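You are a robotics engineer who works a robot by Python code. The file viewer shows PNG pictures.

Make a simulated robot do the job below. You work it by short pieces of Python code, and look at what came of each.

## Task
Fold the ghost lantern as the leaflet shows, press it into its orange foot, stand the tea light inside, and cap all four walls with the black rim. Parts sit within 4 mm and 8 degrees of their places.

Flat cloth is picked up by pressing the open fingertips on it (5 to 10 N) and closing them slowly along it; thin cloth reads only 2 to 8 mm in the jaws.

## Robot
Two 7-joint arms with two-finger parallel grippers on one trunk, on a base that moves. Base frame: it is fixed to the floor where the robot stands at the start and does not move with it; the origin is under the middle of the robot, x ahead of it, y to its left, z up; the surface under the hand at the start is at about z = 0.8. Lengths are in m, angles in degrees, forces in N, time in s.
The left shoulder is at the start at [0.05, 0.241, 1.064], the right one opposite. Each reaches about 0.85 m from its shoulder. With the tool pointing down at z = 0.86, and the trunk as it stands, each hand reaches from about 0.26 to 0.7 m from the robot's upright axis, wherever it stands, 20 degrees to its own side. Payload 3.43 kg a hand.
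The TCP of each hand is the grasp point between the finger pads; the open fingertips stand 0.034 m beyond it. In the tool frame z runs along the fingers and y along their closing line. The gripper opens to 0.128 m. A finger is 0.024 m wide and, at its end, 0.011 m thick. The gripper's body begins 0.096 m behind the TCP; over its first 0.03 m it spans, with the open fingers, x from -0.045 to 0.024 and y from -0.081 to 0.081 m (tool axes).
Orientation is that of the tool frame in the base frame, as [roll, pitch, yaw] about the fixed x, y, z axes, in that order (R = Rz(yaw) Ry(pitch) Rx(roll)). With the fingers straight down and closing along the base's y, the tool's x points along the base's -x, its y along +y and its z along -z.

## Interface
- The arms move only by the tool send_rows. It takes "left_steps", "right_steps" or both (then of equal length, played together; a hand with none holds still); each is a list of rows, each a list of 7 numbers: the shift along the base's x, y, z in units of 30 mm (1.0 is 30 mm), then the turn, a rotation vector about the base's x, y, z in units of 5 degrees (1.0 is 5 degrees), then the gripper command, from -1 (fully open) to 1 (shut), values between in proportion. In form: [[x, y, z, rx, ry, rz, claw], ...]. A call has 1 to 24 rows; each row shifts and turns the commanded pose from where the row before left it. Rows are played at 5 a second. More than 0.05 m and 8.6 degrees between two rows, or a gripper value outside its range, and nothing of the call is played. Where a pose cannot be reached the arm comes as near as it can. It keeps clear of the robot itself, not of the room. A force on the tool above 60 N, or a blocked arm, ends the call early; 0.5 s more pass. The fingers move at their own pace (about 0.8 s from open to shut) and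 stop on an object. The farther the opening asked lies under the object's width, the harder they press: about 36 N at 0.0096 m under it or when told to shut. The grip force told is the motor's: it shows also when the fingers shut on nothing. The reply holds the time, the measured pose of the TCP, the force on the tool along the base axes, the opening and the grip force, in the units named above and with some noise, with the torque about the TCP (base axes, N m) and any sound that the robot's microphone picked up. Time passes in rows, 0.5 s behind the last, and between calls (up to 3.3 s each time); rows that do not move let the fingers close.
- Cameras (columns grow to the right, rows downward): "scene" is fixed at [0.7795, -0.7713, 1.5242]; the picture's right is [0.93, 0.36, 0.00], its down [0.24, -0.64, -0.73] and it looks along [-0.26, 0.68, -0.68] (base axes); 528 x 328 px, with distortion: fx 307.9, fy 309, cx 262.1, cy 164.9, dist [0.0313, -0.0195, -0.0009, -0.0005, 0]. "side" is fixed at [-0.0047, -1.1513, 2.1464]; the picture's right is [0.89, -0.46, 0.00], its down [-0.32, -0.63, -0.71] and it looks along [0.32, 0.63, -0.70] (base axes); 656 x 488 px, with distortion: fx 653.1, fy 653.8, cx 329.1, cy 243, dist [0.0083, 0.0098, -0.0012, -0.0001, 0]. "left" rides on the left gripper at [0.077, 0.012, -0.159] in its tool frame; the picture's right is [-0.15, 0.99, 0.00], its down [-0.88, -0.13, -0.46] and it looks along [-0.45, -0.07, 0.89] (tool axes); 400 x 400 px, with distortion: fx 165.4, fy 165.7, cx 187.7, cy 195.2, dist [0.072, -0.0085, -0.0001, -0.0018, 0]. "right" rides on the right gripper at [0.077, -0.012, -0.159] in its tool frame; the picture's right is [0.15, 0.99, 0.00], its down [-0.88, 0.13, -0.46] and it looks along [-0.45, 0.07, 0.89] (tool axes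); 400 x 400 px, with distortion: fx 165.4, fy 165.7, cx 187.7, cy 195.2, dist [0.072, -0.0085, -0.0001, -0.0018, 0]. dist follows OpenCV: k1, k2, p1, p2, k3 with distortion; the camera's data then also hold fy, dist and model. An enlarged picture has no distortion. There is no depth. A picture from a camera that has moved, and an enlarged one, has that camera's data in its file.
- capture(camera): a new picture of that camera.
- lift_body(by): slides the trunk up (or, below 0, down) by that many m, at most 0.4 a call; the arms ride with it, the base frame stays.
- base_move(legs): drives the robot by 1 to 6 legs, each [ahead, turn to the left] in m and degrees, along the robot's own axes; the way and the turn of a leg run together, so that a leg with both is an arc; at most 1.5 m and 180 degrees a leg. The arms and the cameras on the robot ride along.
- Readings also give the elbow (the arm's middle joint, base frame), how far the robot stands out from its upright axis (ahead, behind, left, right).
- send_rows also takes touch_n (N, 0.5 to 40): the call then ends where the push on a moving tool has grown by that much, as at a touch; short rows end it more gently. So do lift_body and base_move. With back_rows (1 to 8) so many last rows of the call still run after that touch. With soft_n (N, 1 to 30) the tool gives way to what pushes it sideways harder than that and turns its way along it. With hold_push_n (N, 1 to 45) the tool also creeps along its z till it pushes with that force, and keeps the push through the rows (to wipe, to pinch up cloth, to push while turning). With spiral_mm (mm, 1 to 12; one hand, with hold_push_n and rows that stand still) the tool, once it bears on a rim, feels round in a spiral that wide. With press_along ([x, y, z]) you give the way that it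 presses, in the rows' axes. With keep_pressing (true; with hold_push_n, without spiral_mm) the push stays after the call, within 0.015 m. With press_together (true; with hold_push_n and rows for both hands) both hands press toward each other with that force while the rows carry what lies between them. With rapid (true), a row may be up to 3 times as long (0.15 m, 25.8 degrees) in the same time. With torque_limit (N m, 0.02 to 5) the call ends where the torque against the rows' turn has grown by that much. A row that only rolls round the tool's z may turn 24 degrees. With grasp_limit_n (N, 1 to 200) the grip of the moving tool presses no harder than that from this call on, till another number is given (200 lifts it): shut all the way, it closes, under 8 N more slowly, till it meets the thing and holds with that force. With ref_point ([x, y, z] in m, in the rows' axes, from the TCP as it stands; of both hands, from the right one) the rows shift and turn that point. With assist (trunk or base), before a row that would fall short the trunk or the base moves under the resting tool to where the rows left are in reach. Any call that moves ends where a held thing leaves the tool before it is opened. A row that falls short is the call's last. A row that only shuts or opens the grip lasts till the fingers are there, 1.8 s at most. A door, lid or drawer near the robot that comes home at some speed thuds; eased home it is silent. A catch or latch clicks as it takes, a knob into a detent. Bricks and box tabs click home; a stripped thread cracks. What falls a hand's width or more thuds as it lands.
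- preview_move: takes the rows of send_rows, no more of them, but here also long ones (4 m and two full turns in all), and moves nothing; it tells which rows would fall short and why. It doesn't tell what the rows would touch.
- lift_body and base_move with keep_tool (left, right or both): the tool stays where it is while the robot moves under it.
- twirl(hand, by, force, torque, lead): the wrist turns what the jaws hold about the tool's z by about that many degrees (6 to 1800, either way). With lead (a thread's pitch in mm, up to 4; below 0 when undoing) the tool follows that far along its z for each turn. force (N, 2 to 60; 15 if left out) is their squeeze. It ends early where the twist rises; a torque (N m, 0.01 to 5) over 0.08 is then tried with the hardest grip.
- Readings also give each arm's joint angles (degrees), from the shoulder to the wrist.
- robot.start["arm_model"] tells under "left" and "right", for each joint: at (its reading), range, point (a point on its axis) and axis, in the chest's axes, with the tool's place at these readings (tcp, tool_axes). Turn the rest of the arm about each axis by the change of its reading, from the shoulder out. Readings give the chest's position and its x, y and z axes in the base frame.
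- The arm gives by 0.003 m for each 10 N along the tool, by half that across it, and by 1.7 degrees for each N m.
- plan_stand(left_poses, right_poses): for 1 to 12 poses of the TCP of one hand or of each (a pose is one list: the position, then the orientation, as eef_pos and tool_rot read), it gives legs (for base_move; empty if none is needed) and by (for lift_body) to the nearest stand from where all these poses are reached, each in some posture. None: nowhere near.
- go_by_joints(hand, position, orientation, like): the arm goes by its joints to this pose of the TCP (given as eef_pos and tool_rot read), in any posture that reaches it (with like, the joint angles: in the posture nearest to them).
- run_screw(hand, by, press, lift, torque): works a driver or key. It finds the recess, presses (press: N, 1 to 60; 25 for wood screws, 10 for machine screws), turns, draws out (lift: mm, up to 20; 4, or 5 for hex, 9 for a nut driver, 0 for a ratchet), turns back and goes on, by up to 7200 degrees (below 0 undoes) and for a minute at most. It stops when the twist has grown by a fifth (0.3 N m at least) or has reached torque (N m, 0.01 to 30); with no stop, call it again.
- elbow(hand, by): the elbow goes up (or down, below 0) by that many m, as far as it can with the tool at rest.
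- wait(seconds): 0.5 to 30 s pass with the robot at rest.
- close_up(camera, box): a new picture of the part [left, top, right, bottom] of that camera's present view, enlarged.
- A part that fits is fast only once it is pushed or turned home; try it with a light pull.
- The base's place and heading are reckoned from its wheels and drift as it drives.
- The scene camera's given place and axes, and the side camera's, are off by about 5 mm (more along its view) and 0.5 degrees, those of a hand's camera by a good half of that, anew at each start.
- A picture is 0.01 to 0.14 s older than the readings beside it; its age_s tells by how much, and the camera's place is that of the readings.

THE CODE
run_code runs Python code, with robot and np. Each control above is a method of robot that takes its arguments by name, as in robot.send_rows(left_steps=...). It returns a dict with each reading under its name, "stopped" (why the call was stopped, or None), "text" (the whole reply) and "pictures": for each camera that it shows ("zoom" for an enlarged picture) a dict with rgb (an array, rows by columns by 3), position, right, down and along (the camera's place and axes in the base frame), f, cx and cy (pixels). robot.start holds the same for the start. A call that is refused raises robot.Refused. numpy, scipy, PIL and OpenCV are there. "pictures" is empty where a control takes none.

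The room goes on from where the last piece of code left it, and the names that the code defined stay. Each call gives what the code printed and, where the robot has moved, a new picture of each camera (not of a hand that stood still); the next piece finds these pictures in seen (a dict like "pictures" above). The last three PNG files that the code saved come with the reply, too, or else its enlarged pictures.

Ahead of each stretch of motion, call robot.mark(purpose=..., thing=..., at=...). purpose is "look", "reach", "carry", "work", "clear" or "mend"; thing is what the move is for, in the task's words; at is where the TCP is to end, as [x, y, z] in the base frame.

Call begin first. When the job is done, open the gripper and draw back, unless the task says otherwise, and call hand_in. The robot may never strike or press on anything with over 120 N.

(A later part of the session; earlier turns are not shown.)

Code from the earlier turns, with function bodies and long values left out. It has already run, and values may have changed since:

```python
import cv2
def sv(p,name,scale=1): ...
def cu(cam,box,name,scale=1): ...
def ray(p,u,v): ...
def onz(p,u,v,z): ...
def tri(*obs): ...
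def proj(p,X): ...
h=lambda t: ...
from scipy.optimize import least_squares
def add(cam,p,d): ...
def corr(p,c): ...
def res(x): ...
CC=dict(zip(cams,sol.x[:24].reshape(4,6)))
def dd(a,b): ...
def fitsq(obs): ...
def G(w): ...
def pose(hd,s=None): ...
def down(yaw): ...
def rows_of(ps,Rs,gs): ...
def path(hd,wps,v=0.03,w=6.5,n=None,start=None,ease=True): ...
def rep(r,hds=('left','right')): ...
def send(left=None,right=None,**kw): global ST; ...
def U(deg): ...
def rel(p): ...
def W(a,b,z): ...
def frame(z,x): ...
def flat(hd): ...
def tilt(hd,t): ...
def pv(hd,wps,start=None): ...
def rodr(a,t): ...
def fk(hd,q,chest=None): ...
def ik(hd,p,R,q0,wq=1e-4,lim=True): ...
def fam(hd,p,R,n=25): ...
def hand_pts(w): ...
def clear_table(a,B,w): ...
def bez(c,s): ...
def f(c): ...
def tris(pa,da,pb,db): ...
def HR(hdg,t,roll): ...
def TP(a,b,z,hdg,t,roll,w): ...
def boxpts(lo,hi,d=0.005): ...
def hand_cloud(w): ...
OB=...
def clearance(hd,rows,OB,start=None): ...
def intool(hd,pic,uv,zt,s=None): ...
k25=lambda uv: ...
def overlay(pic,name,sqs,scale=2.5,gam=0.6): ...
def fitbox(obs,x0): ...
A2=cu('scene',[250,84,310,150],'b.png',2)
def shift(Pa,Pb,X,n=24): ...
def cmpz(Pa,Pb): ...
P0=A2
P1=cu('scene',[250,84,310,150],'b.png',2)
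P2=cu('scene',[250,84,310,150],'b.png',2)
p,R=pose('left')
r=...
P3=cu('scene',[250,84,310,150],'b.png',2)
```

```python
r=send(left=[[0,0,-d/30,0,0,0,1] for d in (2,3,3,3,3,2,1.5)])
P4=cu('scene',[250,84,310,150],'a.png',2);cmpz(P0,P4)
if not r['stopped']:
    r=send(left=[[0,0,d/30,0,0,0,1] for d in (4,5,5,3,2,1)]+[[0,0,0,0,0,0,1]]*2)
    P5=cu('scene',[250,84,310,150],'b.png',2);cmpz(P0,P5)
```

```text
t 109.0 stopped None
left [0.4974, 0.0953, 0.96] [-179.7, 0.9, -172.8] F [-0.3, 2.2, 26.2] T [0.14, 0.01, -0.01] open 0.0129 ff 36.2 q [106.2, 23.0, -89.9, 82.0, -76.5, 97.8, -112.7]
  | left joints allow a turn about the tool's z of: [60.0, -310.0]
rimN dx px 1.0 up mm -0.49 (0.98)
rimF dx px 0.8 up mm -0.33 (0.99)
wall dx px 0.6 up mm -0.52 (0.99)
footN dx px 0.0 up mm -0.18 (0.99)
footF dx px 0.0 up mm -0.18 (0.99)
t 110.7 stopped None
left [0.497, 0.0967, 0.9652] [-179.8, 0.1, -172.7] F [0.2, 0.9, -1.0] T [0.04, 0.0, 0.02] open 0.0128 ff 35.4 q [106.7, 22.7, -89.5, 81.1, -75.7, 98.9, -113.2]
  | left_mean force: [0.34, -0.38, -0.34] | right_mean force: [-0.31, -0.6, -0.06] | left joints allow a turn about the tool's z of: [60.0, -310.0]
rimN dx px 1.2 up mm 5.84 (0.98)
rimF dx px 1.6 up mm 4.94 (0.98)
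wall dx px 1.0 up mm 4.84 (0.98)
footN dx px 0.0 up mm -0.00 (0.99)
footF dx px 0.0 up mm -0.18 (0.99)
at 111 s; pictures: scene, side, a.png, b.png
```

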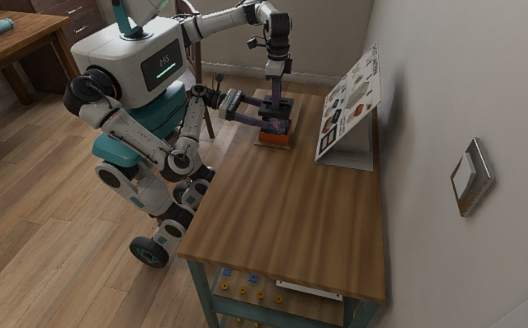

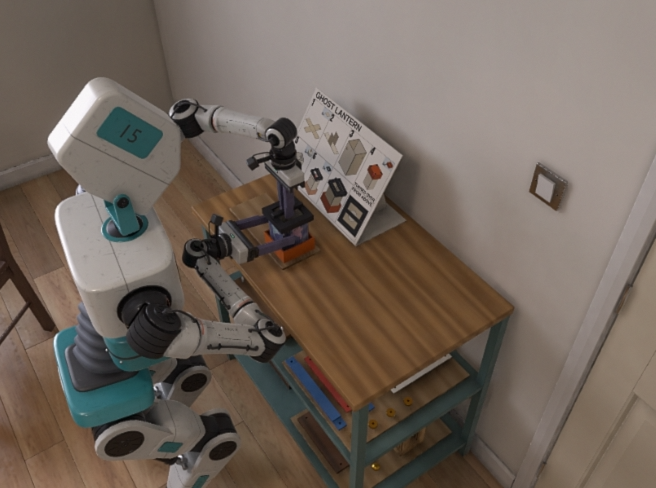

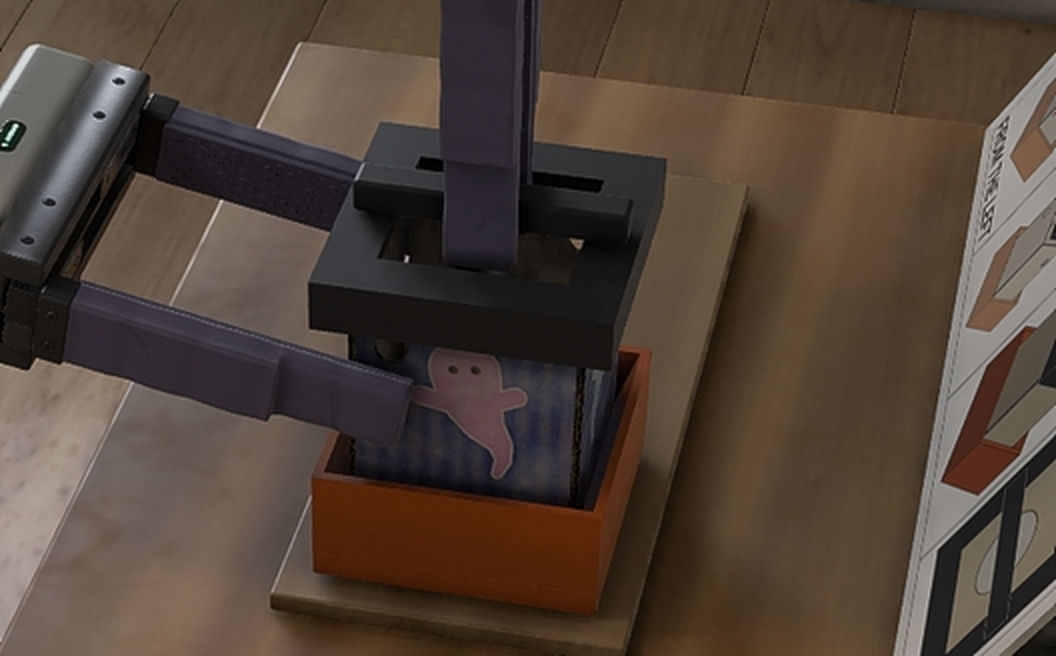

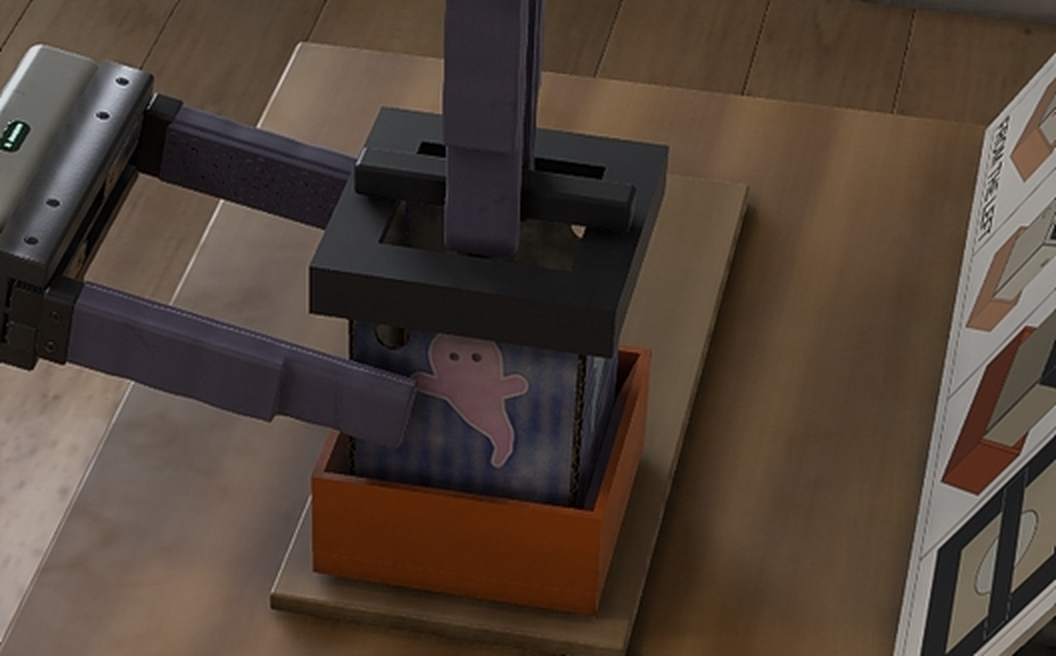

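```python
p,R=pose('left')
robot.mark(purpose='work',thing='ghost lantern into its orange foot',at=[float(p[0]),float(p[1]),0.96])
r=send(left=[[0,0,d/30,0,0,0,1] for d in (-2,-2,-2,-3,-3,-3,-1,0,4,4,2)])
P6=cu('scene',[250,84,310,150],'a.png',2);cmpz(P0,P6)
if not r['stopped'] and 0<r['left_contact_force'][2]<8:
    robot.mark(purpose='clear',thing='black rim',at=[float(p[0]),float(p[1]),1.03])
    g=G(0.028)
    r=send(left=[[0,0,0,0,0,0,g]]+[[0,0,d/30,0,0,0,g] for d in (5,12,18,18,12,5)])
    P7=cu('scene',[250,84,310,150],'a.png',2);cmpz(P0,P7)
    A1=cu('right',[115,100,265,250],'b.png',2.5)
    A5=cu('left',[130,105,250,225],'c.png',2);sv(np.clip((A5['rgb']/255.)**0.5*255,0,255),'c.png',2)
```

```text
t 113.0 stopped None
left [0.4987, 0.0956, 0.9614] [-179.7, 0.5, -172.7] F [-0.7, 0.6, 3.6] T [0.02, -0.12, 0.0] open 0.0128 ff 35.7 q [106.2, 23.0, -89.5, 81.9, -76.4, 98.2, -112.7]
  | left joints allow a turn about the tool's z of: [60.0, -310.0]
rimN dx px 1.4 up mm 0.16 (0.98)
rimF dx px 1.2 up mm -0.16 (0.99)
wall dx px 0.4 up mm -0.17 (0.99)
footN dx px 0.0 up mm -0.18 (0.99)
footF dx px 0.0 up mm -0.18 (0.99)
t 115.4 stopped None
left [0.4997, 0.0951, 1.0293] [-179.8, 0.3, -172.8] F [0.7, -0.1, 0.3] T [0.01, 0.06, -0.02] open 0.0279 ff 0.1 q [114.3, 19.7, -90.3, 73.7, -70.0, 103.5, -116.3]
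  | left joints allow a turn about the tool's z of: [50.0, -310.0]
rimN dx px 1.2 up mm 0.16 (0.98)
rimF dx px 1.0 up mm 0.16 (0.99)
wall dx px 0.4 up mm -0.00 (0.99)
footN dx px 0.0 up mm -0.00 (0.99)
footF dx px 0.0 up mm -0.18 (0.99)
at 115 s; pictures: scene, left, side, a.png, b.png, c.png
```

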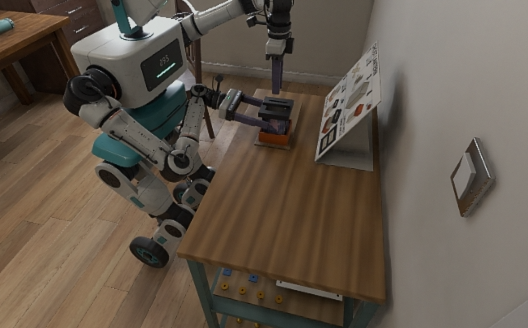

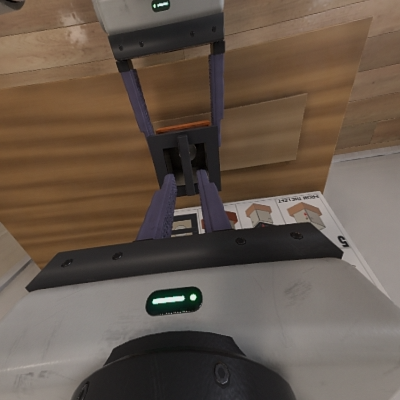

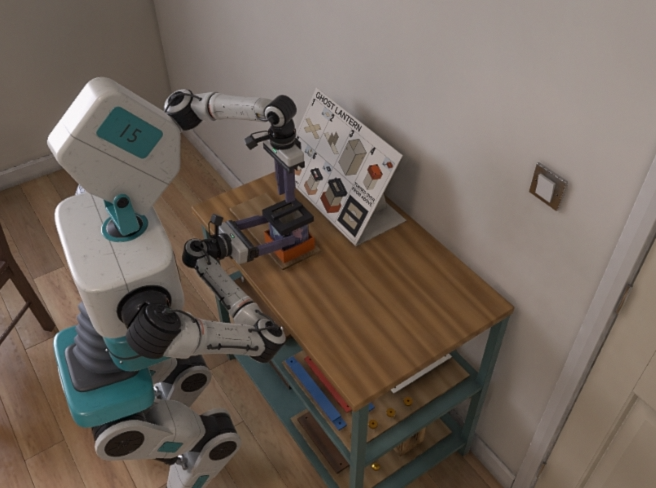

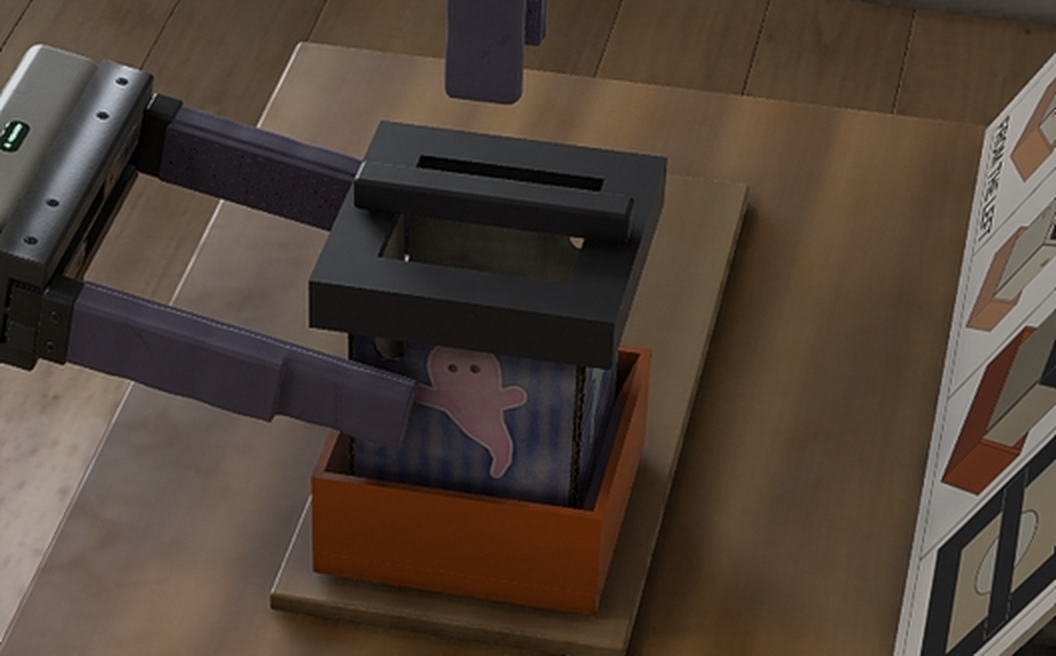

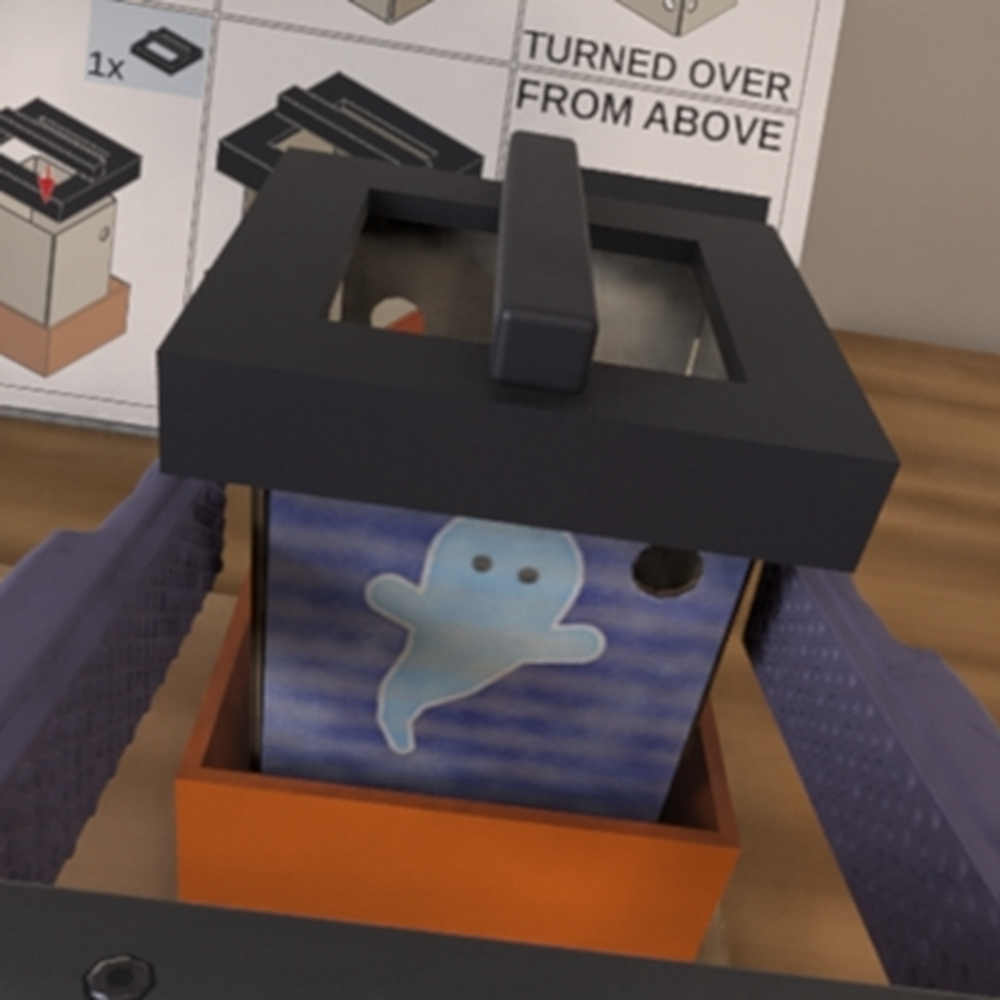

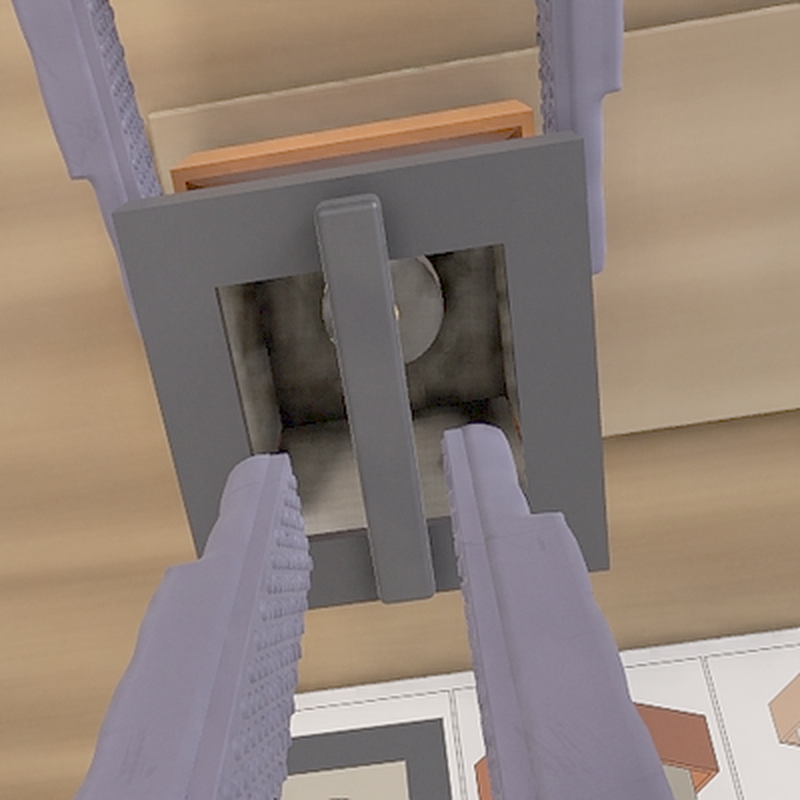

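```python
for k,uv,z in [('flR',(283,429),.8213),('flL',(505,396),.8213),('teaR',(323,311),.8405),('teaL',(443,303),.8405),('teaF',(406,362),.8405),('footR',(171,170),.8535),('footL',(533,111),.8535),('rimNR',(111,213),.935),('rimNL',(584,138),.935),('rimFL',(609,570),.935)]:
    print(k,rel(onz(A5,*h(uv),z)))
wp=[TP(-72,0,0.888,0,7,90,112),TP(-88,-40,0.89,8,5,90,124),TP(-70,-190,0.90,30,5,90,128)]
rr=path('right',wp,v=0.02)
OB3={'rim':([-.054,-.054,.914],[.054,.054,.95]),'walls':([-.044,-.044,.82],[.044,.044,.93]),'foot':OB['foot'],'table':OB['table']}
clearance('right',rr,OB3)
ll=path('left',[(W(-0.03,0.18,1.06),down(187.4),-1)],n=len(rr))
t_=robot.preview_move(left_steps=ll,right_steps=rr)['text'];print(len(rr),t_)
```

```text
flR [ 0.0355 -0.0419  0.8213]
flL [0.0351 0.0344 0.8213]
teaR [-0.0063 -0.0197  0.8405]
teaL [-0.0033  0.0173  0.8405]
teaF [0.0133 0.0035 0.8405]
footR [-0.0543 -0.054   0.8535]
footL [-0.0545  0.048   0.8535]
rimNR [-0.0546 -0.0528  0.935 ]
rimNL [-0.0546  0.0492  0.935 ]
rimFL [0.0472 0.0488 0.935 ]
('fing', 'rim') {0: 7, 1: 11, 2: 14, 3: 19}
('fing', 'walls') {0: 3, 1: 3, 2: 10}
16 right hand would fall short: row 4, 5, 6 (row 4: the arm would meet the robot's body; short by 0.008 m and 1.0 degrees; another posture of the arm reaches the last pose; with assist the robot looks for a place from which the rows are in reach)
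at 115 s; pictures: scene, side
```

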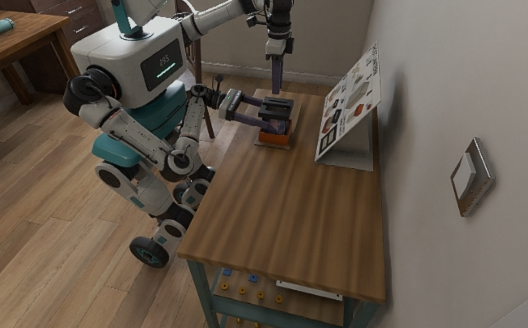

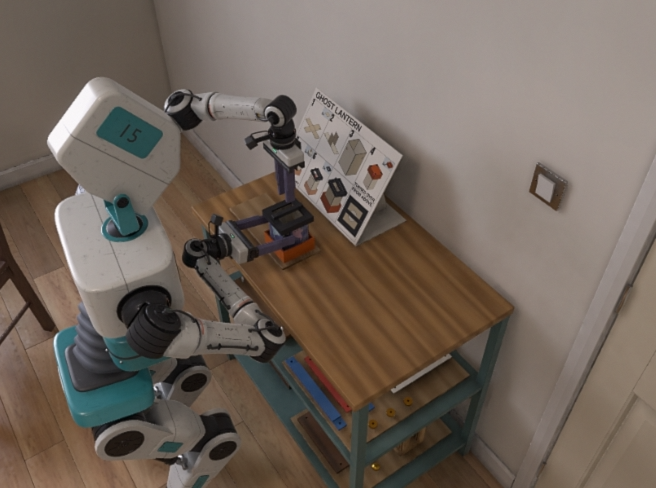

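```python
ims=[robot.close_up(camera='left',box=[155,125,222,192])['pictures']['zoom'] for i in range(4)]
A6=ims[0];av=np.mean([i['rgb'].astype(float) for i in ims],0)
sv(np.clip((av/110.)**0.55*255,0,255),'a.png',3)
wp=[TP(-66,0,0.885,4,9,90,112),TP(-78,-30,0.885,14,7,90,120),TP(-70,-190,0.90,30,5,90,128)]
rr=path('right',wp,v=0.02)
clearance('right',rr,OB3)
ll=path('left',[(W(-0.03,0.18,1.06),down(187.4),-1)],n=len(rr))
t_=robot.preview_move(left_steps=ll,right_steps=rr)['text'];print(len(rr),t_)
```

```text
('fing', 'rim') {0: 7, 1: 11, 2: 15, 3: 18}
('fing', 'walls') {0: 3, 1: 3, 2: 8}
15 right hand would fall short: row 10, 11 (row 10: joint 4 at its end (1 is at the shoulder); short by 0.008 m and 1.0 degrees; another posture of the arm reaches the last pose; with assist the robot looks for a place from which the rows are in reach)
at 115 s; pictures: scene, side, a.png
```

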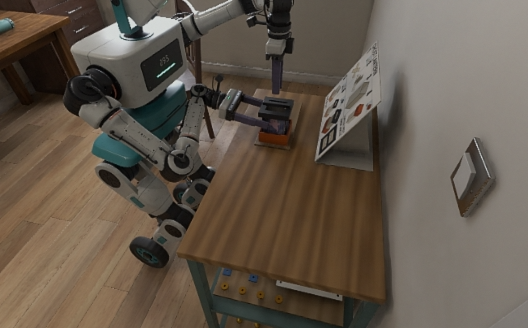

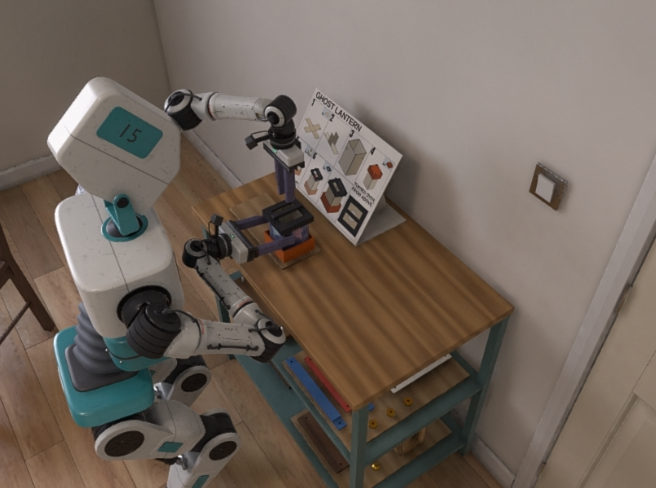

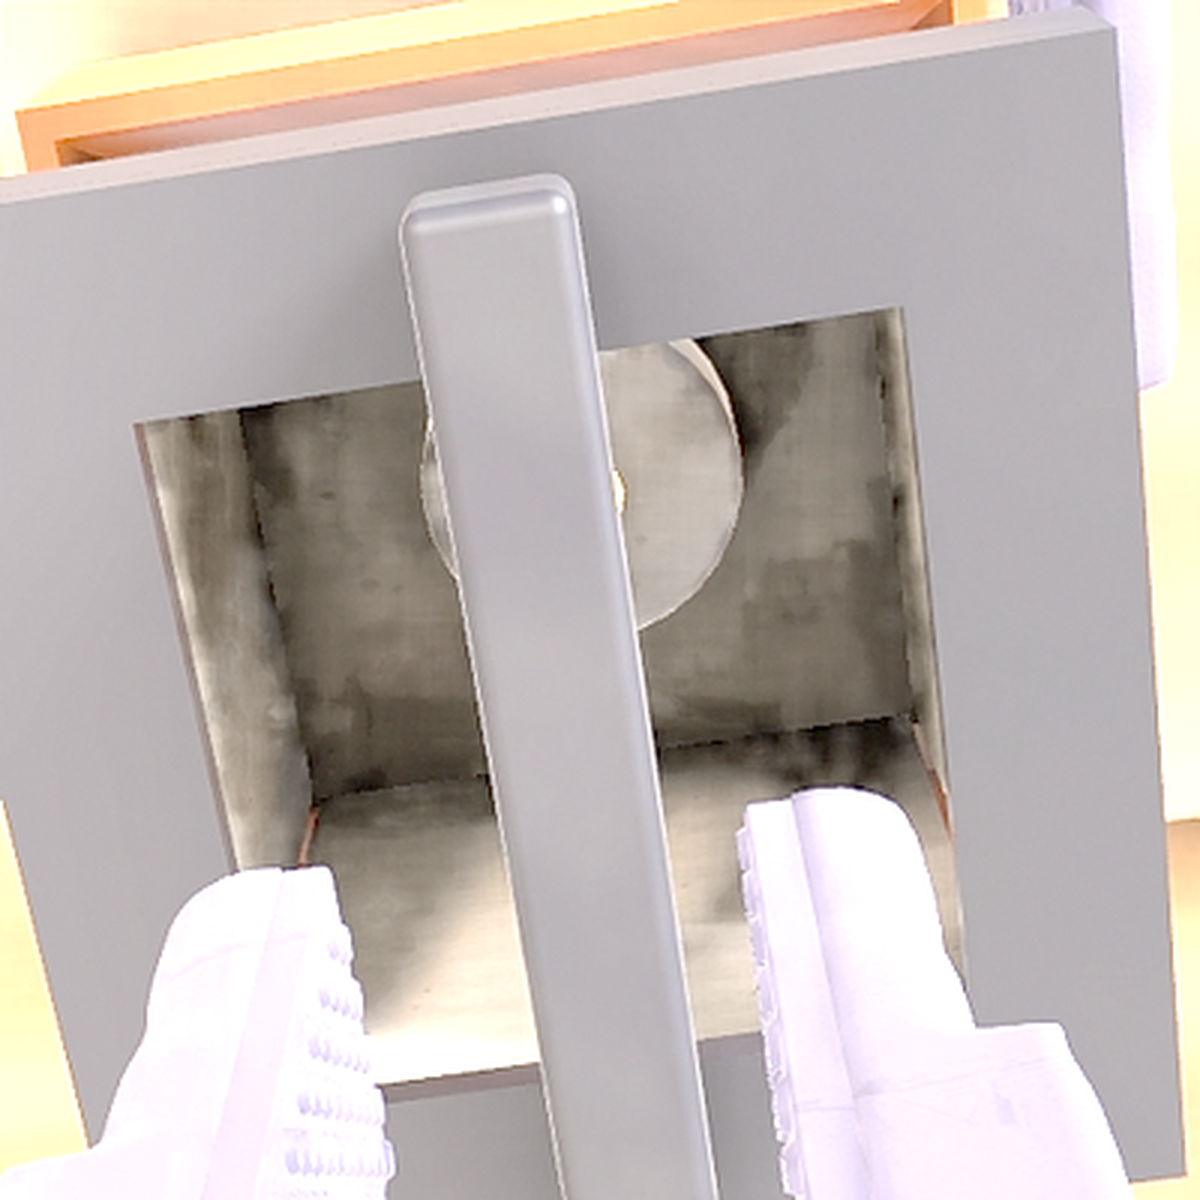

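```python
h3=lambda t:((t[0]+.5)/3-.5,(t[1]+.5)/3-.5)
zt=0.8213+0.0165
Q=np.array([rel(onz(A6,*h3(uv),zt))[:2] for uv in [(420,480),(426,522),(455,578),(642,629),(690,598),(724,552),(743,485)]])
s=least_squares(lambda x:np.linalg.norm(Q-x[:2],axis=1)-x[2],[0,0,.018]);print(s.x,s.fun)
Fl=[rel(onz(A6,*h3(uv),0.8213))[:2] for uv in [(316,803),(917,714),(240,410),(877,330)]];print(Fl)
wd=Fl[1][1]-Fl[0][1];c=np.array([(Fl[0][0]+Fl[1][0])/2-wd/2,np.mean([f_[1] for f_ in Fl])]);print('floor',c,'tea offset',s.x[:2]-c)
wp=[TP(-66,0,0.885,4,9,90,112),TP(-78,-30,0.885,14,7,90,120),TP(-62,-120,0.885,32,5,90,128),TP(-50,-200,0.895,40,5,90,128)]
rr=path('right',wp,v=0.02)
clearance('right',rr,OB3)
ll=path('left',[(W(-0.03,0.18,1.06),down(187.4),-1)],n=len(rr))
t_=robot.preview_move(left_steps=ll,right_steps=rr)['text'];print(len(rr),t_)
```

```text
[-0.0035 -0.0015  0.0188] [ 0.      0.     -0.      0.0001  0.     -0.0001  0.0001]
[array([ 0.0358, -0.0419]), array([0.0354, 0.0357]), array([-0.0144, -0.0416]), array([-0.0124,  0.0355])]
floor [-0.0032 -0.0031] tea offset [-0.0003  0.0016]
('fing', 'rim') {0: 7, 1: 11, 2: 15, 3: 18}
('fing', 'walls') {0: 3, 1: 3, 2: 8}
16 every row is in reach
at 115 s; pictures: scene, side
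```

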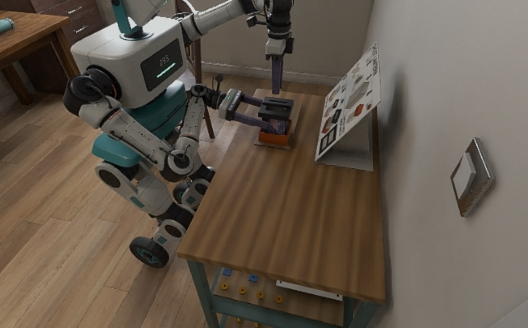

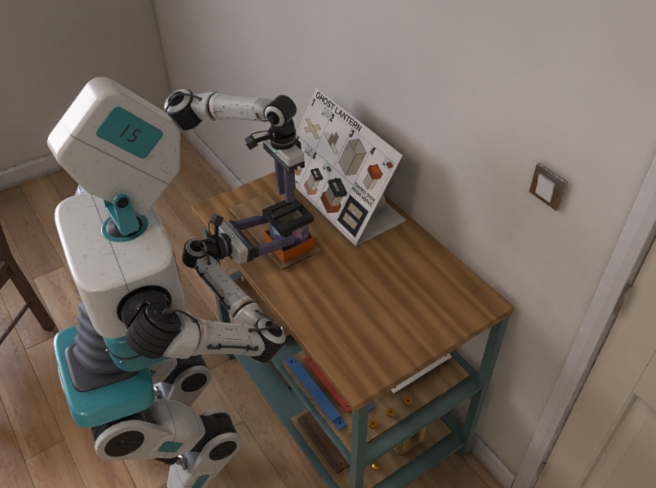

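```python
robot.mark(purpose='clear',thing='ghost lantern',at=[float(v) for v in wp[-1][0]])
r=send(left=ll,right=rr)
P8=cu('scene',[250,84,310,150],'a.png',2);cmpz(P7,P8)
A3=cu('side',[240,180,335,272],'b.png',2)
uv=proj(r['pictures']['left'],W(0,0,0.88))[0]
A1=cu('left',[int(max(0,uv[0]-60)),int(uv[1]-60),int(uv[0]+60),int(uv[1]+60)],'c.png',2)
```

```text
t 119.7 stopped None
left [0.4482, 0.2707, 1.0597] [-179.9, 0.0, -172.8] F [-0.2, -0.3, 0.7] T [-0.03, 0.01, 0.01] open 0.1258 ff 0.1 q [127.0, 47.0, -99.6, 89.3, -64.6, 107.8, -128.6]
right [0.4539, -0.1363, 0.8982] [179.3, -84.9, 47.9] F [-0.6, -0.6, 0.6] T [-0.03, -0.02, 0.01] open 0.1255 ff 0.1 q [50.0, 76.6, -79.6, 130.7, -72.5, -13.8, -41.9]
  | left joints allow a turn about the tool's z of: [40.0, -310.0] | right joints allow a turn about the tool's z of: [360.0, -130.0]
rimN dx px 0.0 up mm -0.00 (1.00)
rimF dx px 0.0 up mm -0.00 (1.00)
wall dx px 0.0 up mm -0.00 (0.99)
footN dx px 0.0 up mm -0.00 (0.94)
footF dx px 0.0 up mm -0.00 (0.99)
Traceback (most recent call last):
  File "code60", line 6, in <module>
    uv=proj(r['pictures']['left'],W(0,0,0.88))[0]
            ~~~~~~~~~~~~~^^^^^^^^
KeyError: 'left'
at 120 s; pictures: scene, right, left, side, a.png, b.png
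```

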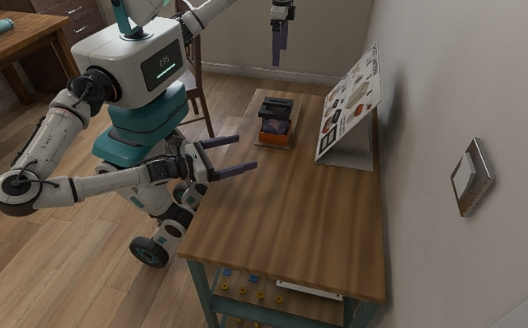

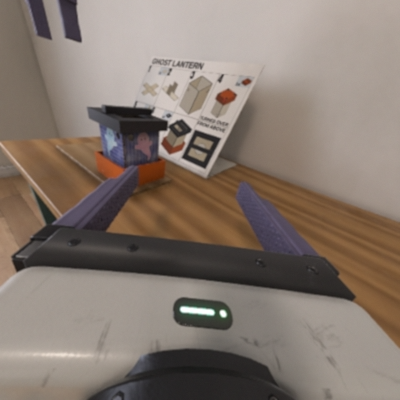

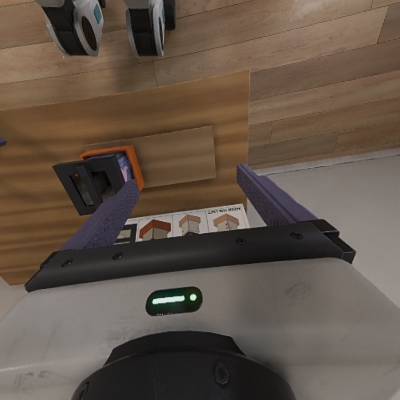

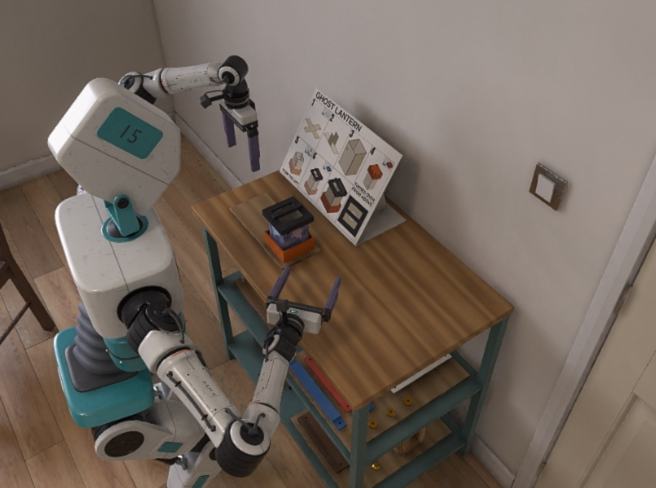

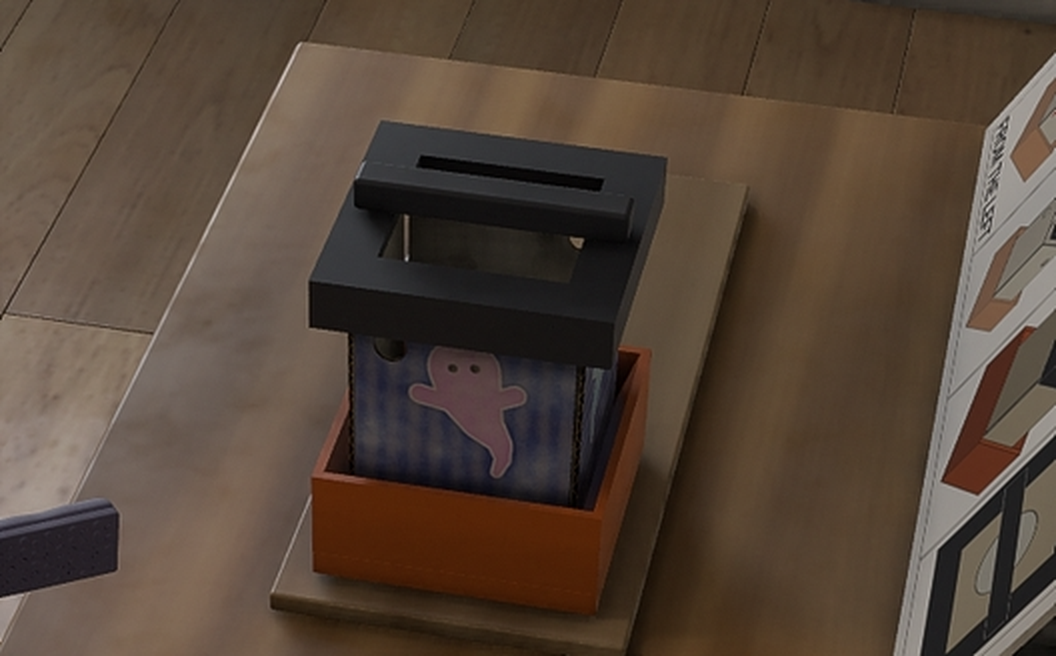

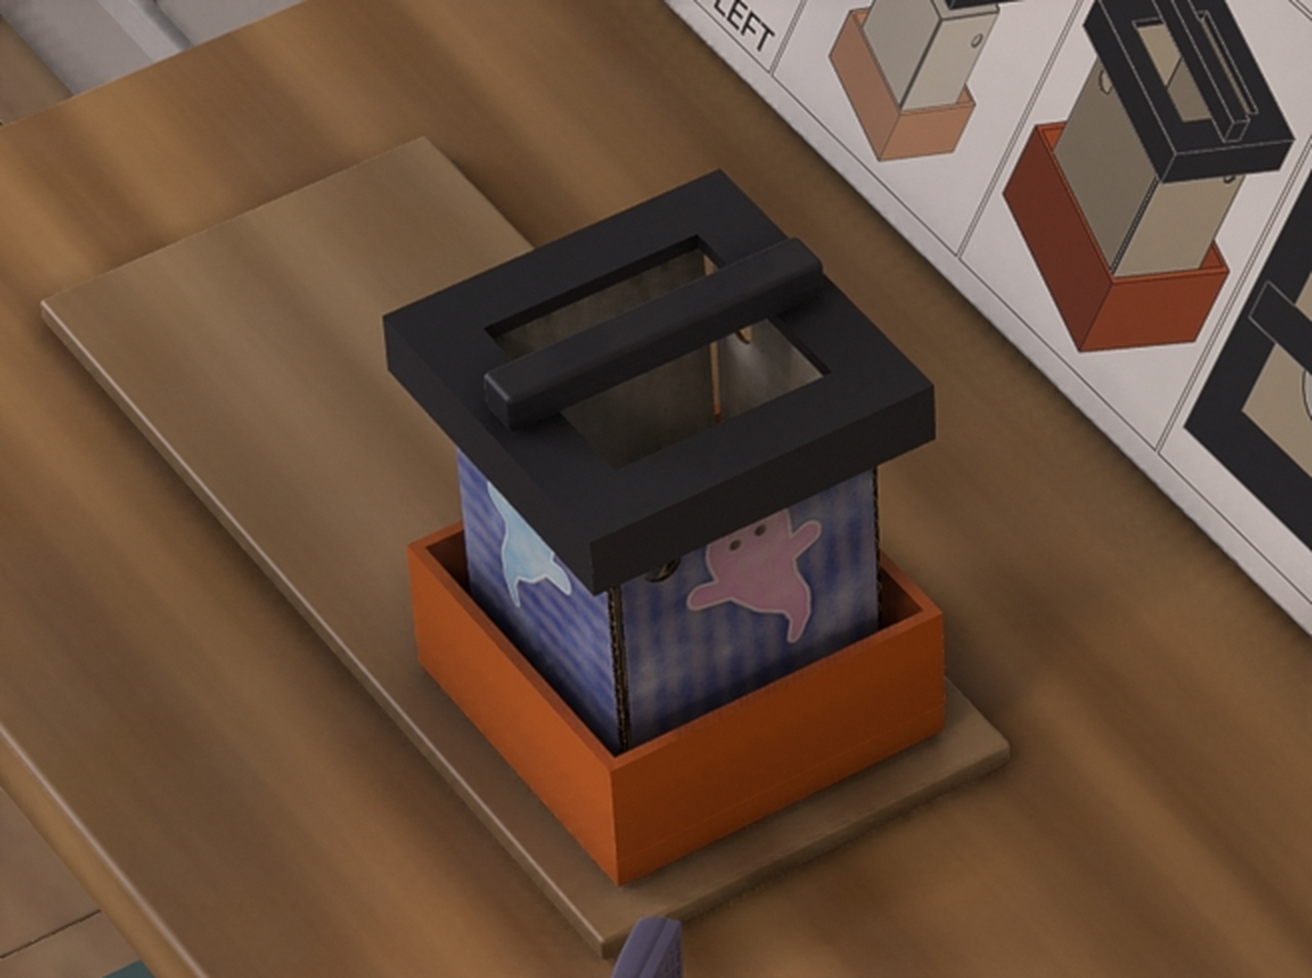

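Request:
hand_in()

```text
Handed in.
```

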